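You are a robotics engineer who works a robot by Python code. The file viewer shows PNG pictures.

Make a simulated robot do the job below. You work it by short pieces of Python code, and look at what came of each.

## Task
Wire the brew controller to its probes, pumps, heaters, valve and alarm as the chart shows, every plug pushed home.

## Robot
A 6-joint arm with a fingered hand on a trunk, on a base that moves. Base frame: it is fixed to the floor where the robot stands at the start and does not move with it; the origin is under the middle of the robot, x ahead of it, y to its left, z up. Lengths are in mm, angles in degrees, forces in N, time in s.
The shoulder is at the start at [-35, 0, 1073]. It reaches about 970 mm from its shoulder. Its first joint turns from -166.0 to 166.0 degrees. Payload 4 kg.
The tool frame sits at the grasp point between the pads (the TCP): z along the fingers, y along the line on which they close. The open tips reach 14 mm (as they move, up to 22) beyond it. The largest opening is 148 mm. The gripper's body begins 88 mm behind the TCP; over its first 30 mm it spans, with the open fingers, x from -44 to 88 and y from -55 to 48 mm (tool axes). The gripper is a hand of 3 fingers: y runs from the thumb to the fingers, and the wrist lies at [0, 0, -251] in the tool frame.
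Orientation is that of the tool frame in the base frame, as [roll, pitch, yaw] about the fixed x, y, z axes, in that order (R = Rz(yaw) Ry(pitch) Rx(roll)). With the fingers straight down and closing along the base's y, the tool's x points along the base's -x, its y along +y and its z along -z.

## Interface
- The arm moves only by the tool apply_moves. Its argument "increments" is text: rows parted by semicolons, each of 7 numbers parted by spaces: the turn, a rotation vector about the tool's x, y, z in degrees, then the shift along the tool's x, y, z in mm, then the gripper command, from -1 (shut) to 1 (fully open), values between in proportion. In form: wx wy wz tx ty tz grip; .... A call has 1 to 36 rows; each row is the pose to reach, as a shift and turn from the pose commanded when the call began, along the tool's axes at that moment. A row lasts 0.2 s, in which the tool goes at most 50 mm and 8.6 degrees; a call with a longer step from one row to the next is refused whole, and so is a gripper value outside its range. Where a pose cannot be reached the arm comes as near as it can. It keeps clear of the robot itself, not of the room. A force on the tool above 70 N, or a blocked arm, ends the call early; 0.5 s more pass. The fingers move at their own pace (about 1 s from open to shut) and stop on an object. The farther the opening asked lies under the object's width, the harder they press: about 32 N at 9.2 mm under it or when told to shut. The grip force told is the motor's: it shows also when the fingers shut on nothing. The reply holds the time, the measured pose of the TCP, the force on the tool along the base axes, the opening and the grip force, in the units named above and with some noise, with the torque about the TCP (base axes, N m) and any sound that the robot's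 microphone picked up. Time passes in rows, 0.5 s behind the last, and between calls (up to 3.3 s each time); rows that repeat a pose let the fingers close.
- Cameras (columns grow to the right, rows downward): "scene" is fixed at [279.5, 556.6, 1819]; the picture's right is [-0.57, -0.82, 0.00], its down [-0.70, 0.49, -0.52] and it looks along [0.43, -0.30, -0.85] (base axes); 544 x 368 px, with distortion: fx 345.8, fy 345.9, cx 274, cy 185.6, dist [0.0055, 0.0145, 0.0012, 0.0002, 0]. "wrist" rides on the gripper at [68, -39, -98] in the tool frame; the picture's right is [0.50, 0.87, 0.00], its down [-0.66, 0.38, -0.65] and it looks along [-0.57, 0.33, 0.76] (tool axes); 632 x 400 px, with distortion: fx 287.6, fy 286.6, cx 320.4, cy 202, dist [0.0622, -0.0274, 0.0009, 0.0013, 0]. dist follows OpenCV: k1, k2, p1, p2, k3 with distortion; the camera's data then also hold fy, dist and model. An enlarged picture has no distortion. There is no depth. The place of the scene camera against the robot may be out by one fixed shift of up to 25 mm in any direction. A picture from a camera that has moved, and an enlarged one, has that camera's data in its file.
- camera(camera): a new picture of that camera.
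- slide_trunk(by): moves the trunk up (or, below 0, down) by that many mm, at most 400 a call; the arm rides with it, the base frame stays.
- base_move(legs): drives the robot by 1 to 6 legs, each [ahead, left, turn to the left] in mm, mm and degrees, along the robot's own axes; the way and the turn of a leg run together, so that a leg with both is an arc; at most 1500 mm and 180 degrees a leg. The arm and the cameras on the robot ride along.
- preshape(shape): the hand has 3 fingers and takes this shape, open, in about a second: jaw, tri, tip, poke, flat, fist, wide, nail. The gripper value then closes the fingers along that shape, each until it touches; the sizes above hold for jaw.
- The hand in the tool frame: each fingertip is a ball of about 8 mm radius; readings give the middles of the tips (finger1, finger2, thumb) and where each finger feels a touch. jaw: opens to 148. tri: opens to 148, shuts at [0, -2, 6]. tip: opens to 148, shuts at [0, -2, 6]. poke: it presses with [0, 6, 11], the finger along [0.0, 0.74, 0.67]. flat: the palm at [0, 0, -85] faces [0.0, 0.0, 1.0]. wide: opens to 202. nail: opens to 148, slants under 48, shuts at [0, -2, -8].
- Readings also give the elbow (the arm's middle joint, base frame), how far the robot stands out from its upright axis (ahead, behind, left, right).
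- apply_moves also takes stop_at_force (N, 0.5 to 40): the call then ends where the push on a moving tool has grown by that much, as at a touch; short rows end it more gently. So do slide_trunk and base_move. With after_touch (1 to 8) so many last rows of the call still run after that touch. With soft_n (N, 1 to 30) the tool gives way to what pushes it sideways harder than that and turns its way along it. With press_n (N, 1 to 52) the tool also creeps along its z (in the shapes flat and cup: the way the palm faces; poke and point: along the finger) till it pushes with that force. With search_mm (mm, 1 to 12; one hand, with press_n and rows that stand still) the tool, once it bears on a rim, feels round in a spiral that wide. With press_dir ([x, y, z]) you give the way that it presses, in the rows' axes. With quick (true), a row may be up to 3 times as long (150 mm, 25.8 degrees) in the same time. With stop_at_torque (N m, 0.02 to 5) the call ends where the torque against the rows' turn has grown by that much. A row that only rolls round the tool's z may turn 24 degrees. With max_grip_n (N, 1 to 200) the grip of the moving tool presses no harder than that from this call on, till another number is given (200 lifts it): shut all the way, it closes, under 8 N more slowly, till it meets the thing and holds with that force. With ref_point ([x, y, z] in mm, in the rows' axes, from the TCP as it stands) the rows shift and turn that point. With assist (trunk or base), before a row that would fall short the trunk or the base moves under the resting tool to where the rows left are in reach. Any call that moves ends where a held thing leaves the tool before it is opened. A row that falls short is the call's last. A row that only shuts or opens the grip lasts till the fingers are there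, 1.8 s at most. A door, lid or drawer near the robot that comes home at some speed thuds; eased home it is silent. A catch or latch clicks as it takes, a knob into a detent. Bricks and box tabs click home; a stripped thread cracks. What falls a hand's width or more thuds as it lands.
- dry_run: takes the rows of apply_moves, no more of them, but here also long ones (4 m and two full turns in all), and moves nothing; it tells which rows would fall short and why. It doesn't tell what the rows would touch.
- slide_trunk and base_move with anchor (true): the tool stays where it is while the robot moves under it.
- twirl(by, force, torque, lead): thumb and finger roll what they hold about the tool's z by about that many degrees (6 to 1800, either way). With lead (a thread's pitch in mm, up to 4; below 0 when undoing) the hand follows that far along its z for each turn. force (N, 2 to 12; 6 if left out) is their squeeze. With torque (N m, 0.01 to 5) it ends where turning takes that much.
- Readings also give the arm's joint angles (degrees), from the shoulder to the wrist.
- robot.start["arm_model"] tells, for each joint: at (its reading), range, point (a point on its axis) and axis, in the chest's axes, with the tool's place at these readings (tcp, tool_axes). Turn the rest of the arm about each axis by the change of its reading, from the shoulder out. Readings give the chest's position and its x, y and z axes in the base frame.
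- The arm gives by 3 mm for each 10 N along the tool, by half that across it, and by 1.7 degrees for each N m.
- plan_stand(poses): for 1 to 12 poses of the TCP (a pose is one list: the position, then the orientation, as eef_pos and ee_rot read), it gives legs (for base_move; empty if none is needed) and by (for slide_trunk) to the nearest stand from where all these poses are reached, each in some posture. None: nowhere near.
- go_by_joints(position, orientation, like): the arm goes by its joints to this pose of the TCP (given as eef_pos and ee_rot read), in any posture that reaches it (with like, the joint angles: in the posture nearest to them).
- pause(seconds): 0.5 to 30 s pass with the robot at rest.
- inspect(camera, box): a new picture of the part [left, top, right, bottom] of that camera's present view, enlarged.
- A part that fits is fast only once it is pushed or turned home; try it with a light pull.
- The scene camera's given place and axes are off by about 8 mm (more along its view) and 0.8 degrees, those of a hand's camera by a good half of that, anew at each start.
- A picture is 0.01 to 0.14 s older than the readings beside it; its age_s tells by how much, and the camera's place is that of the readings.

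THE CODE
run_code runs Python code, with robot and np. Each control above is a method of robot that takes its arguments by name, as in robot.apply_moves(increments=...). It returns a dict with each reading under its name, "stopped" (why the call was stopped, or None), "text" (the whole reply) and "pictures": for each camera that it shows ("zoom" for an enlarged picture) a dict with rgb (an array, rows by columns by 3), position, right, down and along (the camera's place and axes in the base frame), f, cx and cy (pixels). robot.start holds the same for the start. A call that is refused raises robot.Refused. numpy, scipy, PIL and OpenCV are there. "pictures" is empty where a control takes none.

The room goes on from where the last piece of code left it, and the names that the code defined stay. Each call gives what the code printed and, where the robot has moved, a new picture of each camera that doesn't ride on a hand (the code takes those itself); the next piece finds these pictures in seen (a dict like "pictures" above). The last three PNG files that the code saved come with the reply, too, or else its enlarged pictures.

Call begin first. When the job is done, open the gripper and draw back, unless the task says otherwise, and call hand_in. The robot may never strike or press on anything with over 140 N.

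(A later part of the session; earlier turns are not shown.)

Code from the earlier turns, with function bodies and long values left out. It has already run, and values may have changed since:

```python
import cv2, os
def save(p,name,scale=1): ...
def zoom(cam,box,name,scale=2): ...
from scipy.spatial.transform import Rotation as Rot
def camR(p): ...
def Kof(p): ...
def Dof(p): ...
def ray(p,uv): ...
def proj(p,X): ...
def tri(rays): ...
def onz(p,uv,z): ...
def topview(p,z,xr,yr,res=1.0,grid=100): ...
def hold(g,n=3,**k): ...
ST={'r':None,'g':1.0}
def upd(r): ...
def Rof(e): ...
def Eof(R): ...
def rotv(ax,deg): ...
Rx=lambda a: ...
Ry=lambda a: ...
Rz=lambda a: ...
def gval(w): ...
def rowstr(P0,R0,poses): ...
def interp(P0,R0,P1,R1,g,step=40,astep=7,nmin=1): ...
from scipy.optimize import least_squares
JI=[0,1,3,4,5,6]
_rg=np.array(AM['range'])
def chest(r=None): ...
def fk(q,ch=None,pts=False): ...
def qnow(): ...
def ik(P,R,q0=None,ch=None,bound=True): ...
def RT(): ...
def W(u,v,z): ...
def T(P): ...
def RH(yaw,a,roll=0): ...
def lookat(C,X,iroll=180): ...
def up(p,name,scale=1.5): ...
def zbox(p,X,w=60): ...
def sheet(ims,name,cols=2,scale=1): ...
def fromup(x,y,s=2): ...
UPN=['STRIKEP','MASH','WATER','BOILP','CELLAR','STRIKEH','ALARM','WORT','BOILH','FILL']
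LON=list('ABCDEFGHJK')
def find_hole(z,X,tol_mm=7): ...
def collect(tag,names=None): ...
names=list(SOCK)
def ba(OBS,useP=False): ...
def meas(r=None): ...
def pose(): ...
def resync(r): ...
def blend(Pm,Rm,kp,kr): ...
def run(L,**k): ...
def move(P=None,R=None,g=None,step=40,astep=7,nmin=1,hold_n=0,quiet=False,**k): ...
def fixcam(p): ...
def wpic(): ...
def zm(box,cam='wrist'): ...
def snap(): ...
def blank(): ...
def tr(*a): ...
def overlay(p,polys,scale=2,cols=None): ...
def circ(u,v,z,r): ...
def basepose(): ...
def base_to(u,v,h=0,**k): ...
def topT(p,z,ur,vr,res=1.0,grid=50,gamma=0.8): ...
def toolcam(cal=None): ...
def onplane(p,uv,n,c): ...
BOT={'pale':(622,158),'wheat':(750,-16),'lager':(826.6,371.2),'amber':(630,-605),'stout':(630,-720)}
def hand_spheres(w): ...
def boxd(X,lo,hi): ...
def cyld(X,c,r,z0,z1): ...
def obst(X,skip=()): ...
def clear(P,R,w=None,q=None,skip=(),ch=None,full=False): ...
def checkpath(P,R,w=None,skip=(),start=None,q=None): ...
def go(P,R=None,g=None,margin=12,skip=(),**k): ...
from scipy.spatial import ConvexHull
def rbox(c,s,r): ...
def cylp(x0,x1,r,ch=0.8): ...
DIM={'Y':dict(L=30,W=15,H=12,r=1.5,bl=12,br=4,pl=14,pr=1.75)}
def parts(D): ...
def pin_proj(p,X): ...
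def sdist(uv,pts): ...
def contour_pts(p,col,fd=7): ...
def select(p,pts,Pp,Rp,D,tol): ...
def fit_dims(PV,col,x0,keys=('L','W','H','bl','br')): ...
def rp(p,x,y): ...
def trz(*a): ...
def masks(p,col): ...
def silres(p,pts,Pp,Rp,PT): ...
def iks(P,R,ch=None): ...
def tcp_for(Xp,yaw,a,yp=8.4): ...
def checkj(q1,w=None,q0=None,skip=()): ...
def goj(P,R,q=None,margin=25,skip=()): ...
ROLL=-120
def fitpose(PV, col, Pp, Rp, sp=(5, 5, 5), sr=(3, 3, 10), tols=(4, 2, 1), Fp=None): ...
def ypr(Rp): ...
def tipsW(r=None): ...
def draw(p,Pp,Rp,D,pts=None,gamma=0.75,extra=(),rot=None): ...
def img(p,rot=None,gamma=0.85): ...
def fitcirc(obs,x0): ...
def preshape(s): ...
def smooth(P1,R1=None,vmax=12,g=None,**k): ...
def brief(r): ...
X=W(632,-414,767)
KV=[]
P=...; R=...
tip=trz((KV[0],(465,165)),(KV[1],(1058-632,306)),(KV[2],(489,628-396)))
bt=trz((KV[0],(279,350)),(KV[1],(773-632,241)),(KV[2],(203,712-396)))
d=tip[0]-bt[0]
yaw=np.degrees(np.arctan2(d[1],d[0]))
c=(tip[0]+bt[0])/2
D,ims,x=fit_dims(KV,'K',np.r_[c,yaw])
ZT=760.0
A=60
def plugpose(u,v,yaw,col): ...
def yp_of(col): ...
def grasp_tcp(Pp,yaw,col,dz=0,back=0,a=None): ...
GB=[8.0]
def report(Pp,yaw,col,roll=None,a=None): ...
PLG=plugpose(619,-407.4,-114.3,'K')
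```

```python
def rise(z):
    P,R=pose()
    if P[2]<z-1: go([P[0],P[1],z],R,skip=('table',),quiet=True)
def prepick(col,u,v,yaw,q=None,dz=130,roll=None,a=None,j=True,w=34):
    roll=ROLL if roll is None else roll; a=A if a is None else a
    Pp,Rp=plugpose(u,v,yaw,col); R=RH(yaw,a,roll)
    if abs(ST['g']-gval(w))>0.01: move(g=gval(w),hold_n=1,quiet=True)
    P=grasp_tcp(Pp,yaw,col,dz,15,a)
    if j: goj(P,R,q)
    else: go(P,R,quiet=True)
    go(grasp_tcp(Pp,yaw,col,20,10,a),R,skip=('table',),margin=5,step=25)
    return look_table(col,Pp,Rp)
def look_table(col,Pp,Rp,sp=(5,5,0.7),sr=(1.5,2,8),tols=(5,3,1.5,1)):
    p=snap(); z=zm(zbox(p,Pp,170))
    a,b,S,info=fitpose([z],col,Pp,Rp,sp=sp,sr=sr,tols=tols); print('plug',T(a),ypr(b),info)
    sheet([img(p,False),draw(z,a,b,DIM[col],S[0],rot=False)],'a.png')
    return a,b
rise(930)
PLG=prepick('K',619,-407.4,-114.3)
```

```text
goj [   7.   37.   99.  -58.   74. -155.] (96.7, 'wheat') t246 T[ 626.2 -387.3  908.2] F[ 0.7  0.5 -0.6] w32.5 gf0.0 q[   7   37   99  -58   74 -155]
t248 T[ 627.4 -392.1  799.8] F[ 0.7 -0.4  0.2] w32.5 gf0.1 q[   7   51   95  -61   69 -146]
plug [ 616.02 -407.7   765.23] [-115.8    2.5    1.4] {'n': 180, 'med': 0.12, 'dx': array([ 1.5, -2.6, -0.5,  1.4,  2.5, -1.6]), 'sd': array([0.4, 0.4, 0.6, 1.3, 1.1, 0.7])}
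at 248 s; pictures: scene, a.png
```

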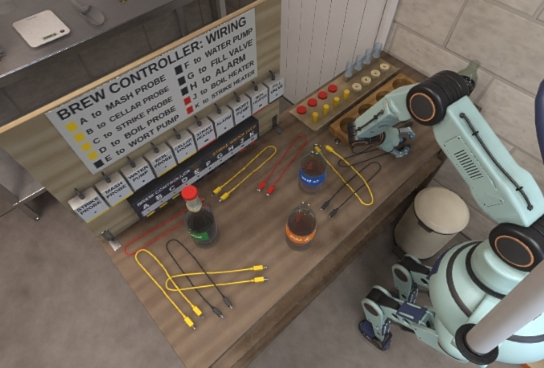

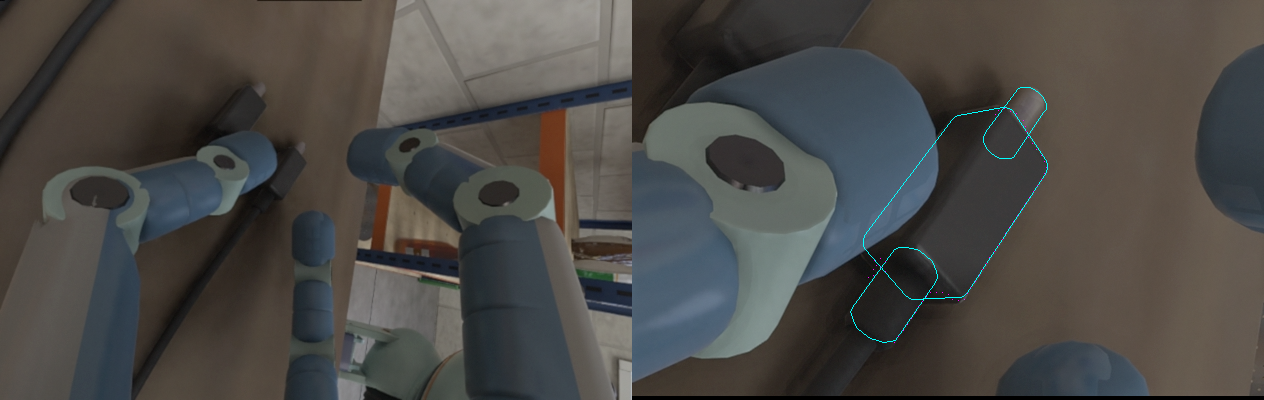

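```python
def model_mask(p,Pp,Rp,D,which=(0,1),cable=True):
    m=np.zeros(p['rgb'].shape[:2],np.uint8); PT=[parts(D)[i] for i in which]
    if cable: PT.append(cylp(-D['L']/2-D['bl']-8,-D['L']/2-D['bl']+1,2.1))
    for q in PT:
        uv=pin_proj(p,Pp+q@Rp.T); cv2.fillConvexPoly(m,np.round(uv[ConvexHull(uv).vertices]*16).astype(np.int32),1,shift=4)
    return m
def disk(r): r=max(1,int(round(r))); return cv2.getStructuringElement(cv2.MORPH_ELLIPSE,(2*r+1,2*r+1))
def contour_gc(p,col,Pp,Rp,band=2.0,fd=5):
    D=DIM[col]; s=p['f']/((Pp-p['position'])@p['along']); mm=model_mask(p,Pp,Rp,D); _,f=masks(p,col)
    f=cv2.morphologyEx(f,cv2.MORPH_CLOSE,disk(4)); fD=cv2.dilate(f,disk(fd)); pin=cv2.dilate(model_mask(p,Pp,Rp,D,(2,),False)&(1-mm),disk(0.7*s))
    M=np.full(mm.shape,cv2.GC_BGD,np.uint8); M[cv2.dilate(mm,disk(band*s))>0]=cv2.GC_PR_BGD; M[mm>0]=cv2.GC_PR_FGD
    M[(cv2.erode(mm,disk(band*s))>0)&(fD==0)]=cv2.GC_FGD; M[f>0]=cv2.GC_BGD
    if (M==cv2.GC_FGD).sum()<20: return np.zeros((0,2))
    ys,xs=np.where(cv2.dilate(mm,disk((band+2.5)*s))>0); y0,y1,x0,x1=ys.min(),ys.max()+1,xs.min(),xs.max()+1
    a=cv2.GaussianBlur(p['rgb'].astype(np.float32),(0,0),1.2); Y=a.mean(2,keepdims=True); b=np.clip(90*np.log((Y+8)/8)+(a-Y)/(Y+8)*200,0,255).astype(np.uint8)
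    sub=np.ascontiguousarray(M[y0:y1,x0:x1]); cv2.grabCut(np.ascontiguousarray(b[y0:y1,x0:x1]),sub,None,np.zeros((1,65)),np.zeros((1,65)),3,cv2.GC_INIT_WITH_MASK)
    m=np.zeros_like(mm); m[y0:y1,x0:x1]=(sub==1)|(sub==3)
    cs,_=cv2.findContours(m,cv2.RETR_EXTERNAL,cv2.CHAIN_APPROX_NONE); cs=[c[:,0] for c in cs if len(c)>30]
    if not cs: return np.zeros((0,2))
    c=np.concatenate(cs); h,w=m.shape; ok=(fD[c[:,1],c[:,0]]==0)&(pin[c[:,1],c[:,0]]==0)&(c[:,0]>2)&(c[:,1]>2)&(c[:,0]<w-3)&(c[:,1]<h-3)
    return c[ok][::2].astype(float)
def fitpose(PV,col,Pp,Rp,sp=(5,5,5),sr=(3,3,10),tols=(4,2,1),clicks=(),start=None,gc=None):
    D=DIM[col]; PT=parts(D); gc=(col=='K') if gc is None else gc
    C=[contour_pts(p,col) for p in PV]; x=np.zeros(6); sig=np.r_[sp,sr]
    if start is not None: x=np.r_[Rp.T@(start[0]-Pp),np.degrees(Rot.from_matrix(Rp.T@start[1]).as_rotvec())]
    un=lambda x:(Pp+Rp@x[:3],Rp@Rot.from_rotvec(np.radians(x[3:])).as_matrix())
    for tol in tols:
        a,b=un(x)
        if gc and tol<=3: C=[contour_gc(p,col,a,b,band=max(1.5,min(tol,2.5))) for p in PV]
        S=[select(p,c,a,b,D,tol) for p,c in zip(PV,C)]
        def f(x):
            a,b=un(x); e=np.concatenate([silres(p,s,a,b,PT) for p,s in zip(PV,S)]); c=max(0.15,tol/6)
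            e=np.sign(e)*c*np.sqrt(2*(np.sqrt(1+(e/c)**2)-1))
            ck=[(pin_proj(p,(a+b@np.array(m,float))[None])[0]-uv)/(p['f']/((a-p['position'])@p['along']))/sg for p,m,uv,sg in clicks]
            return np.r_[e/0.5,x/sig,np.ravel(ck)]
        s=least_squares(f,x,max_nfev=25,x_scale=[1,1,1,3,3,3]); x=s.x
    a,b=un(x); n=sum(len(t) for t in S); e=np.concatenate([silres(p,t,a,b,PT) for p,t in zip(PV,S)]) if n else [9]
    return a,b,S,dict(n=n,med=round(float(np.median(np.abs(e))),2),dx=x.round(1),sd=np.sqrt(np.diag(np.linalg.inv(s.jac.T@s.jac))).round(1))
PLG=look_table('K',*plugpose(617,-407.4,-114.3,'K'),tols=(3,2,1.5,1))
```

```text
plug [ 617.52 -406.78  766.48] [-113.5   -0.6    1.1] {'n': 170, 'med': 0.1, 'dx': array([-0.8,  0.2,  0.8,  1.1, -0.6,  0.8]), 'sd': array([0.4, 0.3, 0.5, 1.3, 1.1, 0.6])}
at 249 s; pictures: scene, a.png
```

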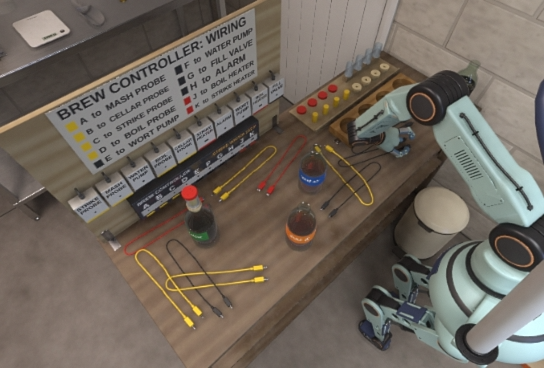

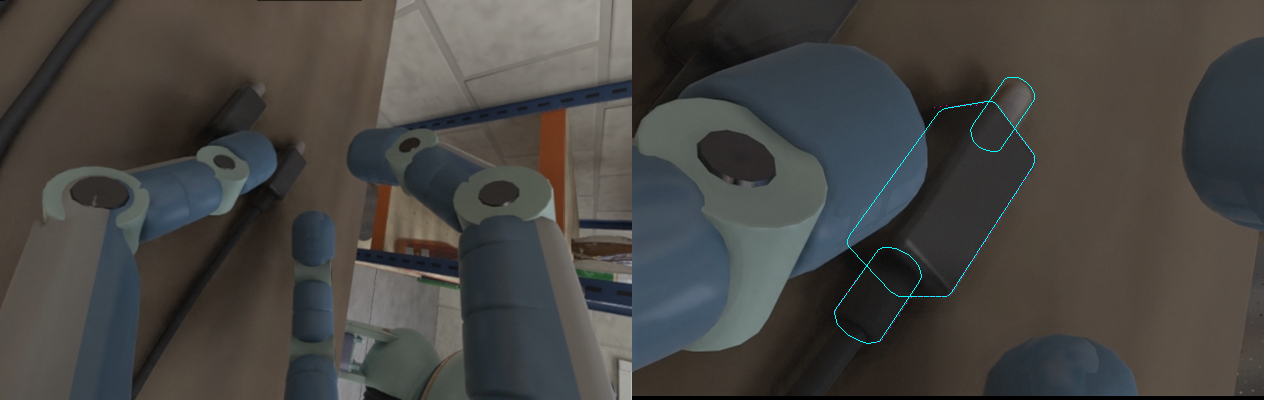

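```python
HOLD={}
def tipsH(r=None):
    # fingertips in a frame: forward, left, up (level hand), about the TCP
    r=r or ST['r']; return np.array(r['fingertips'],float)@HOLD['M'].T
def grasp(col,Pp,Rp,roll=None,a=None,w0=28,sink=3.5,lift=30,wc=None):
    roll=ROLL if roll is None else roll; a=A if a is None else a; D=DIM[col]; w0=w0+D['W']-12.5
    yaw=float(ypr(Rp)[0]); R=RH(yaw,a,roll); HOLD.update(col=col,M=(RT()@Rz(yaw)).T@R,a=a,roll=roll)
    move(grasp_tcp(Pp,yaw,col,10,0,a),R,g=gval(w0),hold_n=2,step=10,quiet=True)
    P,_=pose(); r=move(P+[0,0,-15],R,step=2,stop_at_force=3)
    if not r['stopped']: print('NO TOUCH')
    zt=pose()[0][2]; G=grasp_tcp(Pp,yaw,col,0,0,a); print('touch %.1f above expected'%(zt-G[2]))
    if zt-G[2]>5: print('TOUCH TOO HIGH'); return False
    P=np.array([P[0],P[1],zt]); wc=D['W']-5 if wc is None else wc; ws=np.linspace(w0,wc,6)[1:]
    L=[(P-[0,0,sink*min(1,(i+1)/3.5)],R,gval(w)) for i,w in enumerate(ws)]; L+=[L[-1]]*2
    r=run(L); print(brief(r)); P,R=pose(); HOLD['p']=R.T@(Pp-P); HOLD['R']=R.T@Rp
    r=move(P+[0,0,lift],R,step=6); print(tipsH())
    return True
def inhand(sp=(3,2,3),sr=(6,10,5),name='a.png',clicks=(),tols=(3,2,1.5,1),show=True):
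    p=snap(); z=zm([222,110,412,230]); P,R=z['P'],z['R']; col=HOLD['col']; HOLD['z']=z
    a,b,S,info=fitpose([z],col,P+R@HOLD['p'],R@HOLD['R'],sp=sp,sr=sr,tols=tols)
    HOLD['p'],HOLD['R']=R.T@(a-P),R.T@b; M=HOLD['M']
    print('in hand: centre',M@HOLD['p'],'ypr',Rot.from_matrix(M@HOLD['R']).as_euler('ZYX',degrees=True).round(1),info)
    im=draw(z,a,b,DIM[col],S[0],rot=False)
    if show: sheet([img(z,False,0.7),im],name)
    return im
grasp('K',*PLG); inhand()
```

```text
t251 T[ 621.4 -402.4  781.1] F[0.5 0.1 1.5] w28.5 gf0.1 q[   8   53   95  -63   67 -144] | touch: [-, [-40.7, 15.3, -4.2], [-4.9, -23.3, 15.6]] | stopped in row 7: force
touch 2.1 above expected
t253 T[ 621.  -399.   778.5] F[0.7 0.1 2.8] w15.7 gf31.7 q[   8   53   95  -63   67 -144] | touch: [-, -, [0.6, -4.5, 3.3]]
t254 T[ 620.5 -398.9  783.9] F[-0.7 -0.   0.5] w10.2 gf23.7 q[   8   52   96  -63   67 -144] | stopped in row 3: the held thing left the tool; the commanded pose is now the measured one
[[ 4.52  2.53  3.83]
 [-0.02 -5.24 -2.63]
 [ 1.46  6.45 -5.27]]
in hand: centre [  4.38   4.09 -12.2 ] ypr [ 6.9 19.1  2.7] {'n': 59, 'med': 0.43, 'dx': array([-2.6,  4.2, -1. ,  0.3, 19.8,  6.2]), 'sd': array([0.9, 0.8, 1.4, 5.8, 1.8, 2.7])}
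at 255 s; pictures: scene, a.png
```

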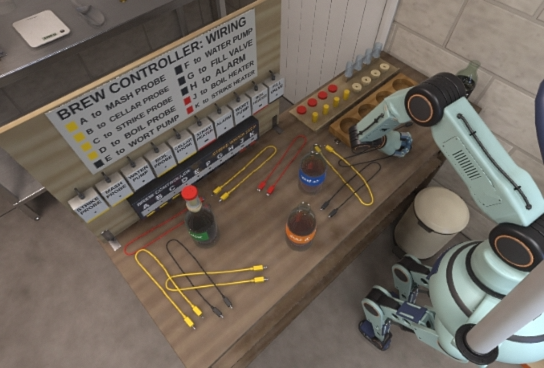

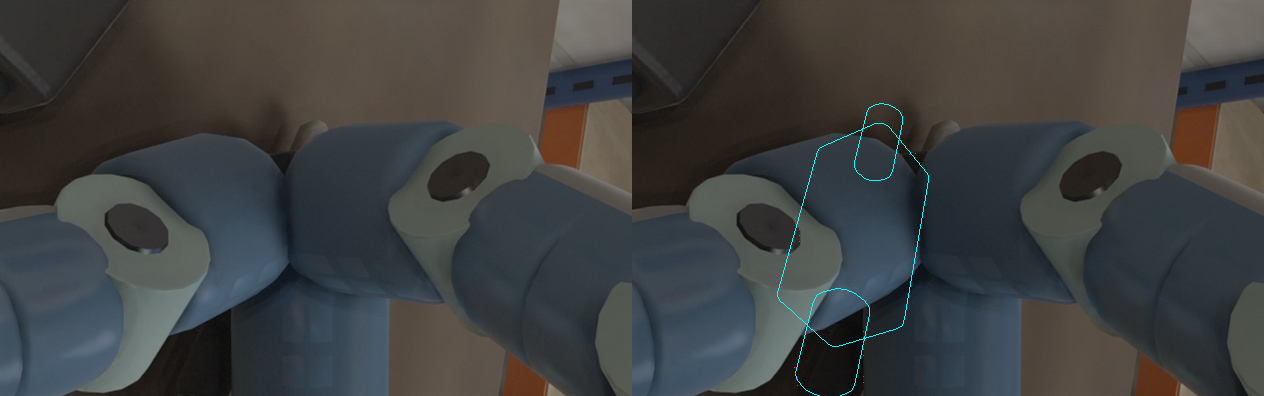

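```python
P,R=pose(); move(P+[0,0,8],R,g=gval(34),hold_n=3)
go(grasp_tcp(PLG[0],-113.5,'K',20,10),R,skip=('table',),margin=5)
PLG=look_table('K',*plugpose(617.5,-406.8,-113.5,'K'),tols=(5,3,2,1.5,1))
```

```text
t256 T[ 620.2 -397.4  790.6] F[0.1 0.6 0.4] w35.7 gf0.1 q[   8   51   96  -63   68 -145]
t257 T[ 622.9 -392.4  797.7] F[-0.1 -0.3 -0.1] w35.4 gf0.0 q[   7   50   96  -62   68 -146]
plug [ 619.65 -405.67  765.3 ] [-103.3   -1.    -1. ] {'n': 156, 'med': 0.34, 'dx': array([-1.9,  1.5, -0.4, -0.9, -1. , 10.1]), 'sd': array([0.4, 0.4, 0.6, 1.4, 1.6, 1.2])}
at 257 s; pictures: scene, a.png
```

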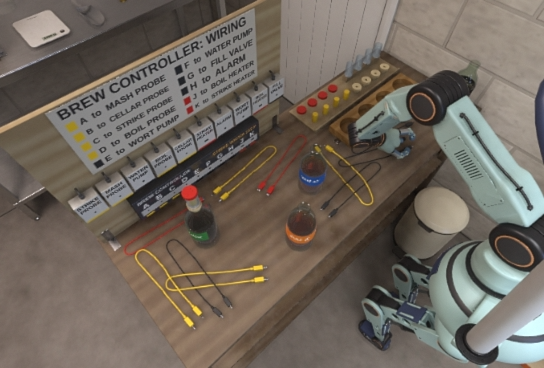

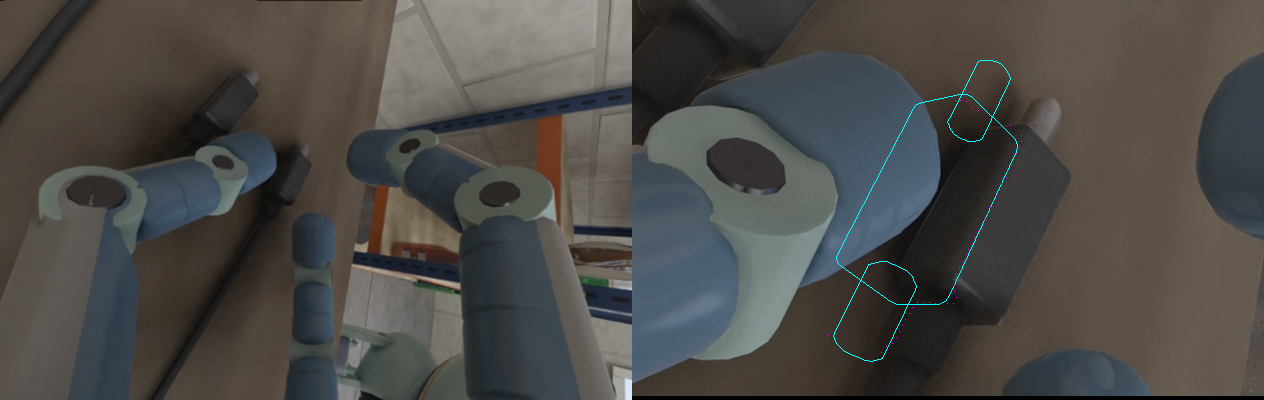

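```python
def feat(p,col,sig=2.0):
    a=cv2.GaussianBlur(p['rgb'].astype(np.float32),(0,0),sig); Rr,G,B=a[...,0],a[...,1],a[...,2]; s=Rr+G+B+6
    if col=='Y': return np.clip(((np.minimum(Rr,G*1.25)-B)/s-0.12)/0.2,0,1)*(G>0.55*Rr)
    if col=='R': return np.clip(((Rr-np.maximum(G,B))/s-0.1)/0.2,0,1)
    return np.clip(-(Rr-B)/s/0.1,-1.2,0)*0.6-np.log(s+20)*0.9
def coarse(p,col,Pp,Rp,rng=12,yr=24,ystep=4,axis=2):
    D=DIM[col]; F=feat(p,col).astype(np.float32); _,f=masks(p,col); ok=(cv2.dilate(f,disk(3))==0).astype(np.float32)
    s=p['f']/((Pp-p['position'])@p['along']); best=None; n=int(rng*s)
    F2=cv2.resize(F,None,fx=.5,fy=.5,interpolation=cv2.INTER_AREA); ok2=cv2.resize(ok,None,fx=.5,fy=.5,interpolation=cv2.INTER_AREA); n2=n//2
    pad=lambda a:cv2.copyMakeBorder(a,n2,n2,n2,n2,cv2.BORDER_CONSTANT,value=0)
    A1,A0=pad(F2*ok2),pad(ok2)
    for dy in np.arange(-yr,yr+.1,ystep):
        Rq=Rp@rotv(np.eye(3)[axis],dy); m=model_mask(p,Pp,Rq,D); ins=(m-cv2.erode(m,disk(1.6*s))).astype(np.float32); out=(cv2.dilate(m,disk(1.6*s))-m).astype(np.float32)
        ins,out=[cv2.resize(x,None,fx=.5,fy=.5,interpolation=cv2.INTER_AREA) for x in(ins,out)]
        c=lambda a,t:cv2.matchTemplate(a,t,cv2.TM_CCORR)
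        ni,no=c(A0,ins),c(A0,out); sc=(c(A1,ins)/(ni+20)*(ni+20)/np.maximum(ni,1)-c(A1,out)/np.maximum(no,1))*np.sqrt(np.minimum(ni,no)/ins.sum()).clip(0,1)
        sc=np.nan_to_num(sc); i=np.unravel_index(np.argmax(sc),sc.shape)
        if best is None or sc[i]>best[0]: best=(sc[i],Rq,(np.array(i[::-1])-n2)*2.)
    return best[1],best[2],best[0]
def look_table(col,Pp,Rp,sp=(5,5,0.7),sr=(1.5,2,8),rng=10,yr=20,name='a.png',w=190):
    p=snap(); z=zm(zbox(p,Pp,w))
    for it in range(2):
        Rq,sh,sc=coarse(z,col,Pp,Rp,rng if it==0 else 3,yr if it==0 else 4,4 if it==0 else 2); Pp=onz(z,pin_proj(z,Pp[None])[0]+sh,Pp[2]); Rp=Rq
    a,b,S,info=fitpose([z],col,Pp,Rp,sp=sp,sr=sr,tols=(2,1.5,1)); print('plug',T(a),ypr(b),info,round(float(sc),2))
    sheet([img(p,False),draw(z,a,b,DIM[col],S[0],rot=False)],name)
    return a,b
PLG=look_table('K',*plugpose(617.5,-406.8,-113.5,'K'))
```

```text
plug [ 610.87 -405.27  767.33] [-107.1   -0.2    0.4] {'n': 197, 'med': 0.09, 'dx': array([-1. ,  1.2,  1.6,  0.4, -0.2,  0.4]), 'sd': array([0.3, 0.3, 0.5, 1.3, 1. , 0.7])} 0.47
at 258 s; pictures: scene, a.png
```

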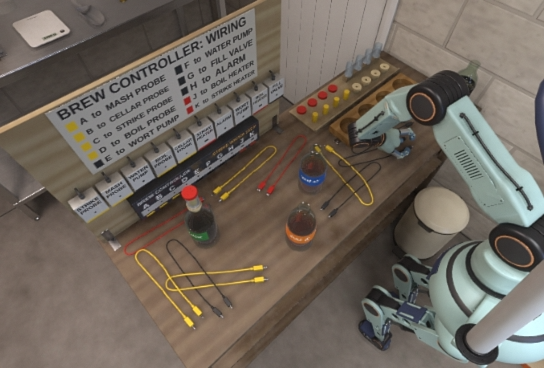

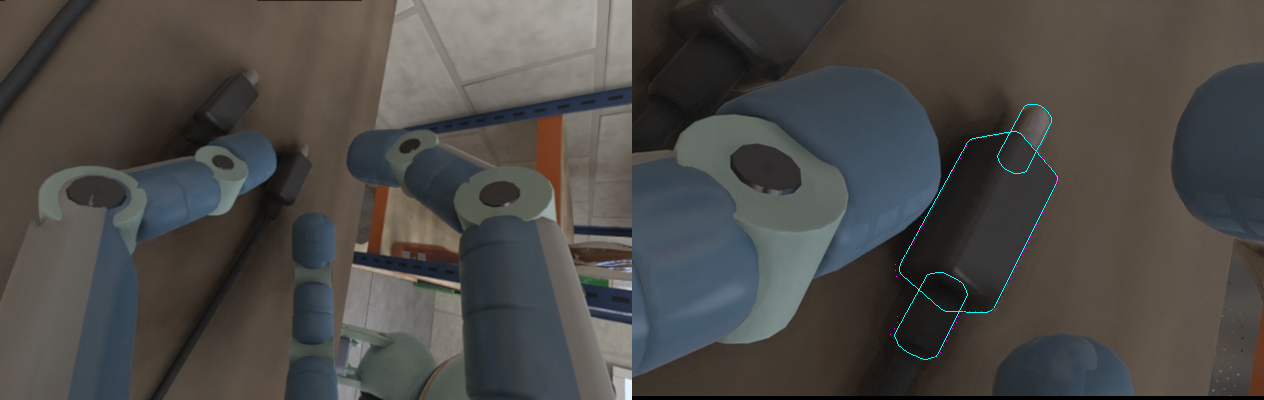

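```python
A=55; col='K'; Pp,Rp=PLG; Pp=onz(HOLD['z'] if 0 else wpic(),proj(wpic(),Pp)[0],766.0); yaw=float(ypr(Rp)[0]); R=RH(yaw,A,ROLL); HOLD.update(col=col,M=(RT()@Rz(yaw)).T@R,a=A,roll=ROLL)
move(grasp_tcp(Pp,yaw,col,10,0),R,g=gval(26),hold_n=2,step=10)
P,_=pose(); r=move(P+[0,0,-15],R,step=2,stop_at_force=3); print(tipsH())
zt=pose()[0][2]; P=np.array([P[0],P[1],zt])
r=run([(P-[0,0,1],R,gval(22)),(P-[0,0,2],R,gval(18)),(P-[0,0,2.5],R,gval(18))],max_grip_n=6); print(brief(r)); print(tipsH())
r=run([(P-[0,0,2.5],R,-1)]*4,max_grip_n=6); print(brief(r)); print(tipsH())
p=snap(); z=zm([222,110,412,230]); img(z,False,0.7).save('a.png')
```

```text
t259 T[ 609.8 -399.4  789.4] F[-0.2 -0.  -0.2] w24.5 gf0.1 q[   9   46  105  -69   58 -143]
t261 T[ 610.  -400.1  781.1] F[-0.3 -0.1  0.8] w25.2 gf0.1 q[   9   48  104  -69   58 -142] | touch: [-, -, [-5.0, -21.7, 14.5]] | stopped in row 7: force
[[ 16.48   0.67  13.08]
 [ -1.35 -16.99 -12.03]
 [ -1.04  16.69 -11.6 ]]
t262 T[ 610.8 -399.3  778.4] F[-0.7  0.4 -0.1] w20.9 gf5.5 q[   9   48  104  -70   58 -141] | touch: [-, [-8.9, 2.8, 4.2], [-2.9, -10.4, 5.0]]
[[  7.38   0.75   7.41]
 [ -0.07 -13.51  -7.77]
 [ -1.2   12.96  -8.86]]
t263 T[ 611.8 -398.1  779.3] F[ 0.   0.2 -0.1] w16.4 gf5.8 q[   9   48  104  -69   58 -141] | touch: [-, [-8.2, 1.6, 4.1], [-3.3, -8.4, 4.7]]
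[[  5.93  -0.17   4.28]
 [ -0.08 -12.02  -6.56]
 [ -0.01  13.27  -9.77]]
at 263 s; pictures: scene, a.png
```

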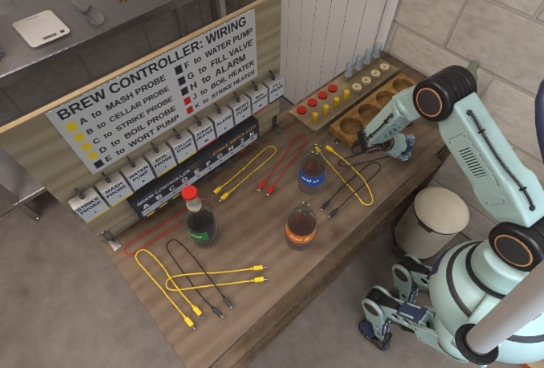

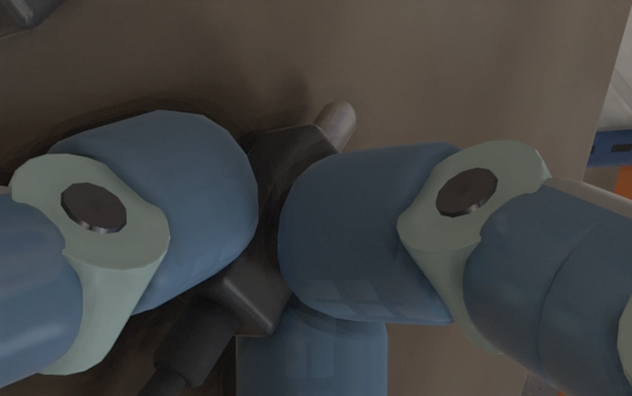

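```python
P,R=pose(); HOLD['p']=R.T@(Pp-P); HOLD['R']=R.T@Rp
im0=inhand(sr=(20,10,5),show=False)
r=move(P+[0,0,30],R,step=6); print(tipsH())
im1=inhand(sr=(20,10,5),show=False); sheet([im0,im1,img(HOLD['z'],False,0.6),img(zm([385,120,425,150],'scene'),False,0.7)],'a.png')
```

```text
in hand: centre [  5.42   2.14 -10.41] ypr [ 1.4  7.3 10.4] {'n': 84, 'med': 0.18, 'dx': array([-0.8,  1.5,  2.3,  9.9,  7.5,  0.7]), 'sd': array([0.6, 0.7, 1.2, 4.8, 2.4, 2.1])}
t265 T[ 611.6 -399.1  807.5] F[-0.3  0.1 -0.7] w16.5 gf6.3 q[   9   44  106  -68   59 -144] | touch: [-, [-8.3, 1.7, 4.9], [-2.6, -10.2, 4.7]]
[[  5.92   0.6    4.45]
 [ -0.51 -11.9   -6.48]
 [ -0.01  13.27  -9.77]]
in hand: centre [ 6.27  1.63 -9.8 ] ypr [-3.   3.  -0.1] {'n': 86, 'med': 0.04, 'dx': array([  0.7,  -0.4,   0.8, -10.1,  -4.6,  -4. ]), 'sd': array([0.6, 0.8, 0.9, 3.1, 1.7, 1.3])}
at 266 s; pictures: scene, a.png
```

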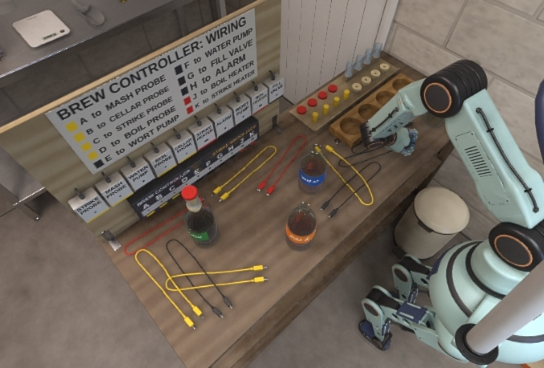

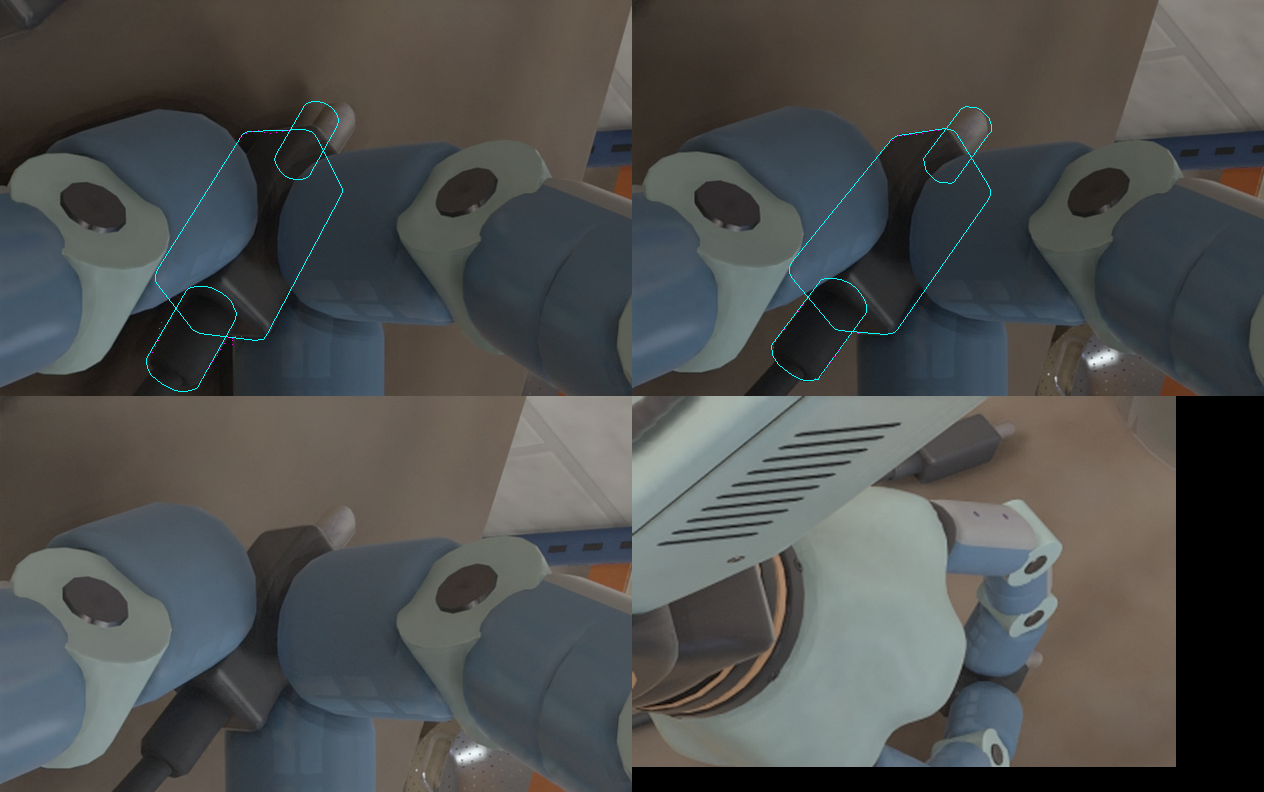

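```python
P,R=pose(); move(P-[0,0,18],R,step=6); ims=[]
for f in (10,14):
    P,R=pose(); r=run([(P,R,-1)]*4,max_grip_n=f); print(brief(r)); print(tipsH()); ims.append(inhand(sp=(2,1.5,2),sr=(5,5,3),show=False))
sheet(ims,'a.png')
```

```text
t267 T[ 610.9 -400.3  789.7] F[ 0.1  0.4 -0.1] w15.1 gf6.0 q[   9   47  104  -69   59 -142] | touch: [-, [-8.9, 1.4, 5.0], [-3.0, -9.7, 5.2]]
t268 T[ 610.8 -400.2  790. ] F[ 0.1 -0.1 -0.3] w13.9 gf9.8 q[   9   46  104  -69   59 -142] | touch: [[-3.4, 2.5, 7.5], [-8.3, 2.5, 4.7], [-3.1, -9.0, 4.7]]
[[  0.15  -1.12   2.66]
 [ -0.01 -12.04  -7.86]
 [ -0.03  11.37  -8.41]]
in hand: centre [ 6.19  1.56 -9.16] ypr [-4.   7.7 -1.8] {'n': 77, 'med': 0.11, 'dx': array([-0.1, -0.1,  0.6, -1.6,  4.7, -0.9]), 'sd': array([0.7, 0.7, 1.1, 2.6, 1.9, 1.3])}
t269 T[ 610.8 -400.2  790. ] F[ 0.2  0.  -0.2] w13.7 gf14.4 q[   9   46  104  -69   59 -142] | touch: [[-4.0, 2.3, 6.4], [-7.9, 2.6, 5.6], [-1.7, -9.0, 6.1]]
[[  0.63  -0.55   1.08]
 [  1.13 -11.35  -7.45]
 [  0.1   11.09  -7.88]]
in hand: centre [ 5.53  1.93 -9.01] ypr [-3.9 10.  -0. ] {'n': 76, 'med': 0.08, 'dx': array([-0.7,  0.3,  0.1,  1.7,  2.3,  0.2]), 'sd': array([0.8, 0.6, 0.9, 2.6, 1.7, 1.2])}
at 270 s; pictures: scene, a.png
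```

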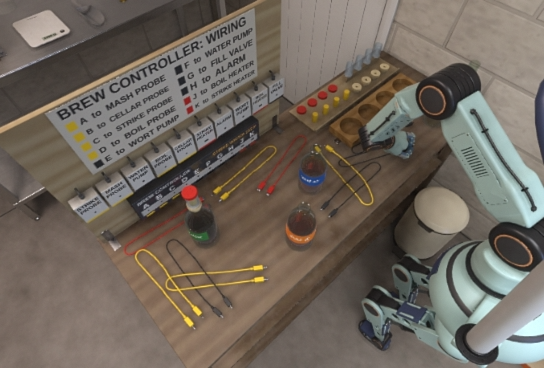

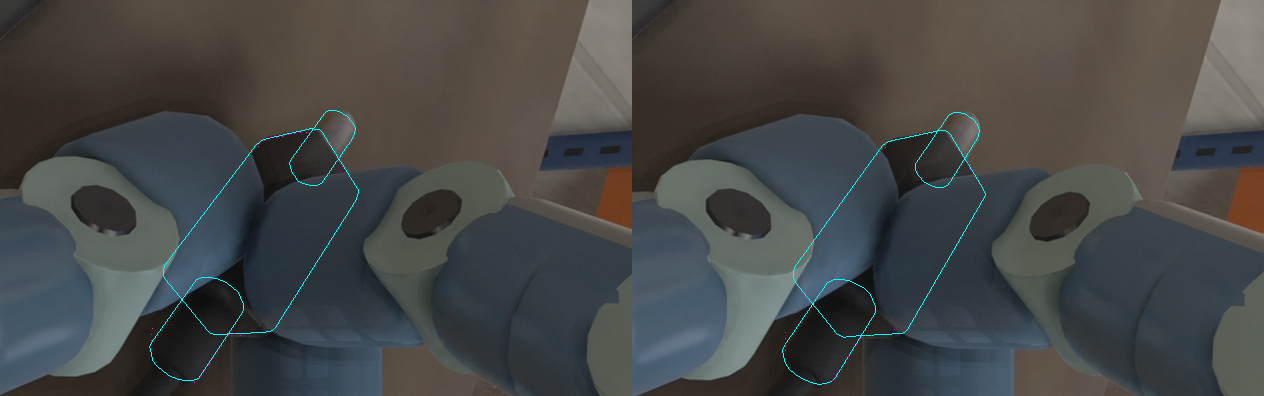

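```python
for k,X in zip(names,s_ba.x[6:].reshape(-1,3)) if 's_ba' in globals() else []: pass
SV={**{k:432.7+(2-i)*73.75 for i,k in enumerate(UPN)},**{k:416+(1-i)*47.85 for i,k in enumerate(LON)}}
PAN={'u':994.0,'zl':829.0,'zu':965.8,'dv':0.0,'k':-0.0054}
def sockT(k): v=SV[k]+PAN['dv']; return np.array([PAN['u']+PAN['k']*(v-250),v,PAN['zl'] if k in LON else PAN['zu']])
def sock(k): return W(*sockT(k))
NYAW=0.3
def chest_at(u,v,dz=0,h=0):
    cP,cR=chest(); u0,v0,h0=basepose(); Q=Rz(h-h0)
    return W(u,v,0)+Q@(cP-W(u0,v0,0))+[0,0,dz],Q@cR
def simpath(WP,q,ch=None,w=15,skip=()):
    out=[]; P0,R0=fk(q,ch); worst=(1e9,''); m5=1e9; dq=0; em=0
    for P,R in WP:
        for p,r,_ in interp(P0,R0,P,R,0,30,6):
            qn,e=ik(p,r,q,ch); dq=max(dq,abs(qn-q).max()); q=qn; em=max(em,e); m5=min(m5,abs(q[4])); worst=min(worst,clear(p,r,w,q,skip,ch))
        P0,R0=P,R; out.append(q.round().astype(int).tolist())
    return dict(q=out,worst=worst,m5=round(m5),dq=round(dq),err=round(em,1))
P,R=pose()
for k in ('G','FILL'):
    Pi=sock(k)+W(-60,0,10); Ri=RH(0,65,ROLL); print(k,[q.round() for q in iks(Pi,Ri)])
    print(simpath([(W(620,-380,1100),R),(W(760,-250,1130),RH(-50,60,ROLL)),(W(880,-80,1100),RH(0,65,ROLL)),(Pi,Ri)],qnow(),skip=('table',)))
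blank()
```

```text
G [array([-30.,  56.,  79.,  50., -39.,  25.]), array([ -30.,   56.,   79., -130.,   39., -155.])]
{'q': [[7, 12, 103, -57, 78, -172], [-6, 3, 118, -94, 47, -172], [-6, 12, 110, -160, 17, -138], [-30, 56, 79, -130, 39, -155]], 'worst': (-29.2, 'pale'), 'm5': 17, 'dq': 17, 'err': 23.9}
FILL [array([ -5.,  30., 102.,  10., -27.,  52.])]
{'q': [[7, 12, 103, -57, 78, -172], [-6, 3, 118, -94, 47, -172], [-6, 12, 110, -160, 17, -138], [-6, 30, 101, -164, 27, -133]], 'worst': (37.9, 'panel'), 'm5': 17, 'dq': 17, 'err': 23.9}
at 270 s; pictures: none, as the robot has not moved
```

```python
def putdown(col=None,w=32,lift=25):
    P,R=pose(); r=move(P+[0,0,-45],R,step=2,stop_at_force=2)
    P,R=pose(); Pp,Rp=P+R@HOLD['p'],R@HOLD['R']; W_=DIM[HOLD['col']]['W']
    L=[(P+[0,0,0.3],R,gval(W_+4)),(P+[0,0,1],R,gval(W_+9)),(P+[0,0,2.5],R,gval(W_+15)),(P+[0,0,4],R,gval(w+W_-12)),(P+[0,0,5],R,gval(w+W_-12))]
    run(L); P,R=pose(); move(P+[0,0,lift]-Rp[:,0]*[10,10,0],R,step=10,quiet=True); return Pp,Rp
Pp,Rp=putdown(); print(T(Pp),ypr(Rp))
rise(1000)
Pg=grasp_tcp(W(611,-405,766),-110,'K',130,15); Rg=RH(-110,A,ROLL); S=iks(Pg,Rg); print(S)
q=[s for s in S if s[4]<0][0]; print(checkj(q))
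print(simpath([(W(620,-380,1100),Rg),(W(760,-250,1130),RH(-50,60,ROLL)),(W(880,-80,1100),RH(0,65,ROLL)),(sock('FILL')+W(-60,0,10),RH(0,65,ROLL))],q,skip=('table',)))
blank()
```

```text
t272 T[ 612.1 -400.5  778.3] F[-0.1 -0.1 -0.3] w13.6 gf11.2 q[   9   48  104  -70   58 -142] | touch: [[-4.4, 2.9, 7.5], [-8.2, 1.5, 5.1], [-1.5, -8.9, 4.5]] | stopped in row 8: force
[ 612.36 -406.43  769.31] [-110.9    9.9    0.3]
[array([  7.94,  32.07, 105.65, 120.58, -66.08,  24.52]), array([   7.92,   32.07,  105.65,  -59.41,   66.08, -155.47])]
(65.5, 'rack')
{'q': [[8, 14, 99, 127, -80, 3], [-6, 3, 112, 99, -47, -8], [-6, 12, 110, 20, -17, 42], [-5, 30, 102, 10, -27, 52]], 'worst': (37.9, 'panel'), 'm5': 17, 'dq': 17, 'err': 0.0}
at 276 s; pictures: scene
```

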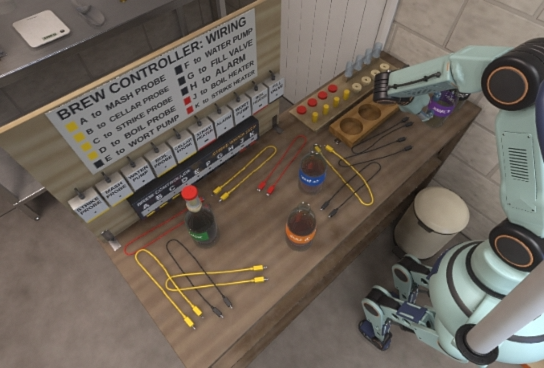

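```python
goj(W(640,-330,1130),RH(-100,45,ROLL+15),q=[s for s in iks(W(640,-330,1130),RH(-100,45,ROLL+15)) if s[4]>0][0])
Pg=W(640,-330,1130); Rg=RH(-110,A,ROLL); q=[s for s in iks(Pg,Rg) if s[4]<0][0]
goj(Pg,Rg,q)
PLG=prepick('K',612,-406,-110,j=False)
```

```text
Traceback (most recent call last):
  File "code65", line 2, in <module>
    goj(W(640,-330,1130),RH(-100,45,ROLL+15),q=[s for s in iks(W(640,-330,1130),RH(-100,45,ROLL+15)) if s[4]>0][0])
                                               ~~~~~~~~~~~~~~~~~~~~~~~~~~~~~~~~~~~~~~~~~~~~~~~~~~~~~~~~~~~~~~~~^^^
IndexError: list index out of range
at 276 s; pictures: none, as the robot has not moved
```

```python
def wrap(a): return (a+180)%360-180
def iks(P,R,ch=None,margin=0):
    out=[]; lo,hi=_rg[JI,0]+margin,_rg[JI,1]-margin
    for q0 in ([0,25,90,20,40,0],[0,25,90,70,-50,60]):
        q,e=ik(P,R,q0,ch,bound=False)
        if e>0.5 or not(2<wrap(q[2])<150): continue
        for f in (0,1):
            s=q.copy()
            if f: s[3]+=180; s[4]=-s[4]; s[5]+=180
            s=wrap(s)
            if (s>=lo).all() and (s<=hi).all():
                s,e=ik(P,R,s,ch)
                if e<0.5 and not any(abs(s-o).max()<2 for o in out): out.append(s)
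        break
    return out
Pg=W(640,-330,1110); Rg=RH(-110,A,ROLL); S=iks(Pg,Rg); print(S,qnow()); q=[s for s in S if s[4]<0][0]
zs=[fk(qnow()+(q-qnow())*t)[0] for t in np.linspace(0,1,7)]; print(T(np.array(zs)).round(),checkj(q))
goj(Pg,Rg,q)
PLG=prepick('K',612,-406,-110,j=False)
```

```text
[array([  1.51,  15.5 ,  94.42, 129.16, -86.6 ,   4.35])] [   8.4   20.6  107.2  -58.3   69.3 -165.3]
[[ 616. -389. 1001.]
 [ 696. -269.  926.]
 [ 820. -187.  965.]
 [ 908. -207. 1067.]
 [ 894. -300. 1143.]
 [ 784. -367. 1144.]
 [ 640. -330. 1110.]] (96.6, 'panel')
goj [  2.  16.  94. 129. -87.   4.] (96.6, 'panel') t282 T[ 639.3 -330.2 1109.2] F[-0.1  0.3  0.3] w33.1 gf0.1 q[  1  16  94 129 -87   4]
t285 T[ 615.5 -390.1  799.9] F[-0.5 -0.  -0.5] w35.0 gf0.0 q[  8  46 102 116 -61  35]
plug [ 609.97 -407.16  766.47] [-107.5    0.5    0.2] {'n': 169, 'med': 0.07, 'dx': array([-0.6,  0.5,  0.8,  0.2,  0.5,  0.5]), 'sd': array([0.3, 0.3, 0.5, 1.2, 1.1, 0.6])} 0.42
at 286 s; pictures: scene, a.png
```

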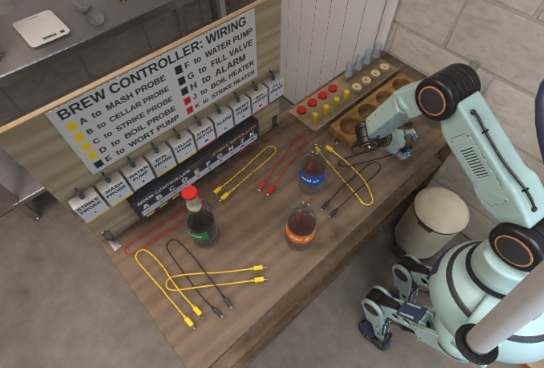

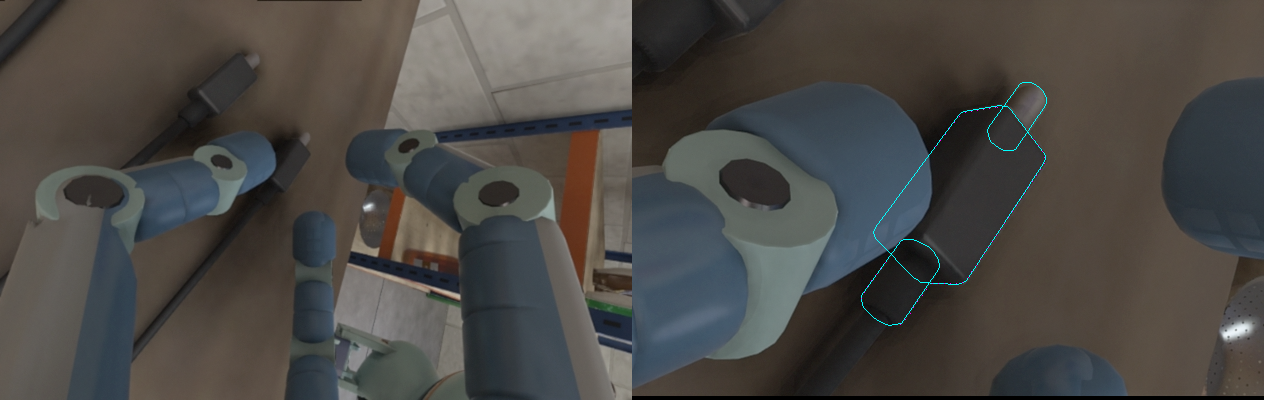

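```python
def grasp(col,Pp,Rp,roll=None,a=None,w0=26,sink=2.8,lift=25,f=7):
    roll=ROLL if roll is None else roll; a=A if a is None else a; D=DIM[col]; dw=(D['W']-12.2)*1.155; w0=w0+dw
    yaw=float(ypr(Rp)[0]); R=RH(yaw,a,roll); HOLD.update(col=col,M=(RT()@Rz(yaw)).T@R,a=a,roll=roll)
    move(grasp_tcp(Pp,yaw,col,10,0,a),R,g=gval(w0),hold_n=2,step=10,quiet=True,max_grip_n=6)
    P,_=pose(); r=move(P+[0,0,-15],R,step=2,stop_at_force=3)
    if not r['stopped']: print('NO TOUCH')
    zt=pose()[0][2]; G=grasp_tcp(Pp,yaw,col,0,0,a); print('touch %.1f above expected'%(zt-G[2]))
    if zt-G[2]>5: print('TOUCH TOO HIGH'); return False
    zt=min(zt,G[2]+2.5); P=np.array([P[0],P[1],zt]); ST['P']=P.copy(); ST['R']=R
    r=run([(P-[0,0,1.2],R,gval(22+dw)),(P-[0,0,sink-0.5],R,gval(18+dw)),(P-[0,0,sink],R,gval(17+dw))]+[(P-[0,0,sink],R,-1)]*3,max_grip_n=6); print(brief(r))
    P,R=pose(); HOLD['p']=R.T@(Pp+[0,0,1.5]-P); HOLD['R']=R.T@Rp
    r=move(P+[0,0,lift],R,step=6,max_grip_n=f); print(tipsH())
    return not r['stopped']
def inhand(sp=(2.5,1.5,2),sr=(6,8,5),name='a.png',tols=(2,1.5,1),show=True,search=True):
    p=snap(); z=zm([222,110,412,230]); P,R=z['P'],z['R']; col=HOLD['col']; HOLD['z']=z; Pp,Rp=P+R@HOLD['p'],R@HOLD['R']; st=None
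    if search:
        Rq,sh,sc=coarse(z,col,Pp,Rp,4,12,3,axis=1); o,d=ray(z,pin_proj(z,Pp[None])[0]+sh); st=(o+d*np.linalg.norm(Pp-o),Rq)
    a,b,S,info=fitpose([z],col,Pp,Rp,sp=sp,sr=sr,tols=tols,start=st)
    HOLD['p'],HOLD['R']=R.T@(a-P),R.T@b; M=HOLD['M']
    print('in hand: centre',M@HOLD['p'],'ypr',Rot.from_matrix(M@HOLD['R']).as_euler('ZYX',degrees=True).round(1),info)
    im=draw(z,a,b,DIM[col],S[0],rot=False)
    if show: sheet([img(z,False,0.7),im],name)
    return im
if grasp('K',*PLG): inhand()
```

```text
t289 T[ 614.2 -402.7  780. ] F[-0.   0.7  1.1] w27.3 gf0.0 q[  9  48 103 111 -58  38] | touch: [-, [-25.3, 8.8, 10.7], [-5.0, -22.4, 13.7]] | stopped in row 7: force
touch 0.9 above expected
t290 T[ 614.3 -402.8  777.5] F[0.5 0.3 2.2] w20.3 gf4.0 q[  9  48 103 110 -58  38] | touch: [-, [-9.1, 2.0, 3.9], [-3.2, -12.4, 7.3]]
t292 T[ 613.6 -403.   803. ] F[-0.2 -0.7  0. ] w19.0 gf3.0 q[  9  45 105 112 -59  36] | touch: [-, [-8.7, 1.7, 5.4], [-1.9, -9.8, 4.8]]
[[ 10.82  -0.26   7.26]
 [ -0.15 -12.11  -8.41]
 [ -0.33  14.45 -10.23]]
in hand: centre [  5.79   0.78 -10.97] ypr [-1.5  1.7 -2. ] {'n': 111, 'med': 0.04, 'dx': array([-0.1,  1.3, -1.7, -2.1,  1.2, -1.4]), 'sd': array([0.4, 0.5, 0.7, 2.3, 1.9, 1.1])}
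at 292 s; pictures: scene, a.png
```

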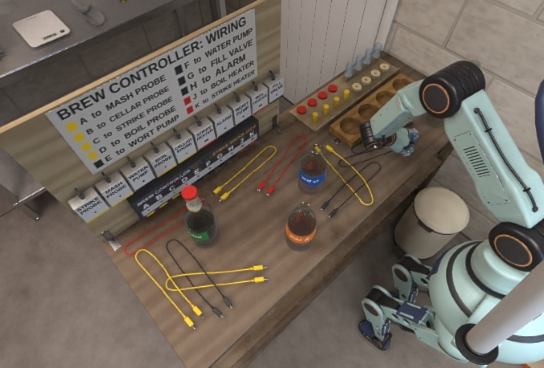

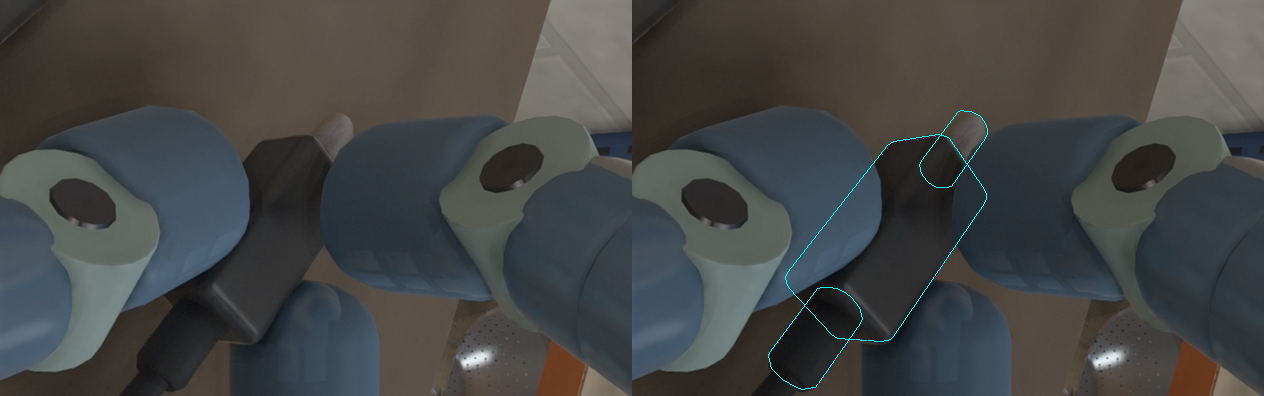

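```python
def squeeze(f,n=4):
    P,R=pose(); r=run([(P,R,-1)]*n,max_grip_n=f); print(brief(r)); print(tipsH().round(1).tolist()); return r
squeeze(8); im0=inhand(show=False)
P,R=pose(); go(W(630,-370,1000),R,step=25,skip=('table',),stop_at_force=None) if 0 else go(W(630,-370,1000),R,step=25,skip=('table',))
go(W(640,-330,1200),R,step=25)
im1=inhand(show=False); sheet([im0,im1],'a.png')
save(zm([290,80,440,230],'scene'),'b.png',1.5)
```

```text
t293 T[ 613.6 -403.   802.8] F[-0.2 -0.   0.1] w18.7 gf3.7 q[  9  45 105 112 -59  36] | touch: [-, [-8.6, 1.2, 3.9], [-3.2, -9.4, 5.1]]
[[9.8, -0.6, 7.4], [-0.2, -12.1, -8.4], [-0.3, 14.4, -10.2]]
in hand: centre [  6.     1.27 -11.09] ypr [ 0.3  1.6 -3. ] {'n': 113, 'med': 0.04, 'dx': array([ 0.2,  0.5, -0.1, -1.1, -0.2,  1.7]), 'sd': array([0.4, 0.4, 0.8, 2.3, 2. , 1.1])}
t296 T[ 630.2 -369.9 1000. ] F[-0.5  0.7 -0.3] w17.6 gf3.4 q[  6  22 104 123 -72  15] | touch: [-, [-9.1, 1.2, 5.5], [-3.2, -11.6, 5.8]]
t298 T[ 642.  -330.9 1199.3] F[-1.   0.1 -0.2] w17.6 gf3.5 q[  1  10  87 128 -93  -6] | touch: [-, [-8.6, 1.1, 6.0], [-3.2, -10.6, 5.0]]
in hand: centre [  6.96   0.34 -11.35] ypr [-2.1 -8.5 -0.2] {'n': 75, 'med': 0.04, 'dx': array([  1. ,  -0.9,  -0.3,   2.7, -10. ,  -2.6]), 'sd': array([0.4, 0.6, 1. , 3.9, 3.9, 2. ])}
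at 299 s; pictures: scene, a.png, b.png
```

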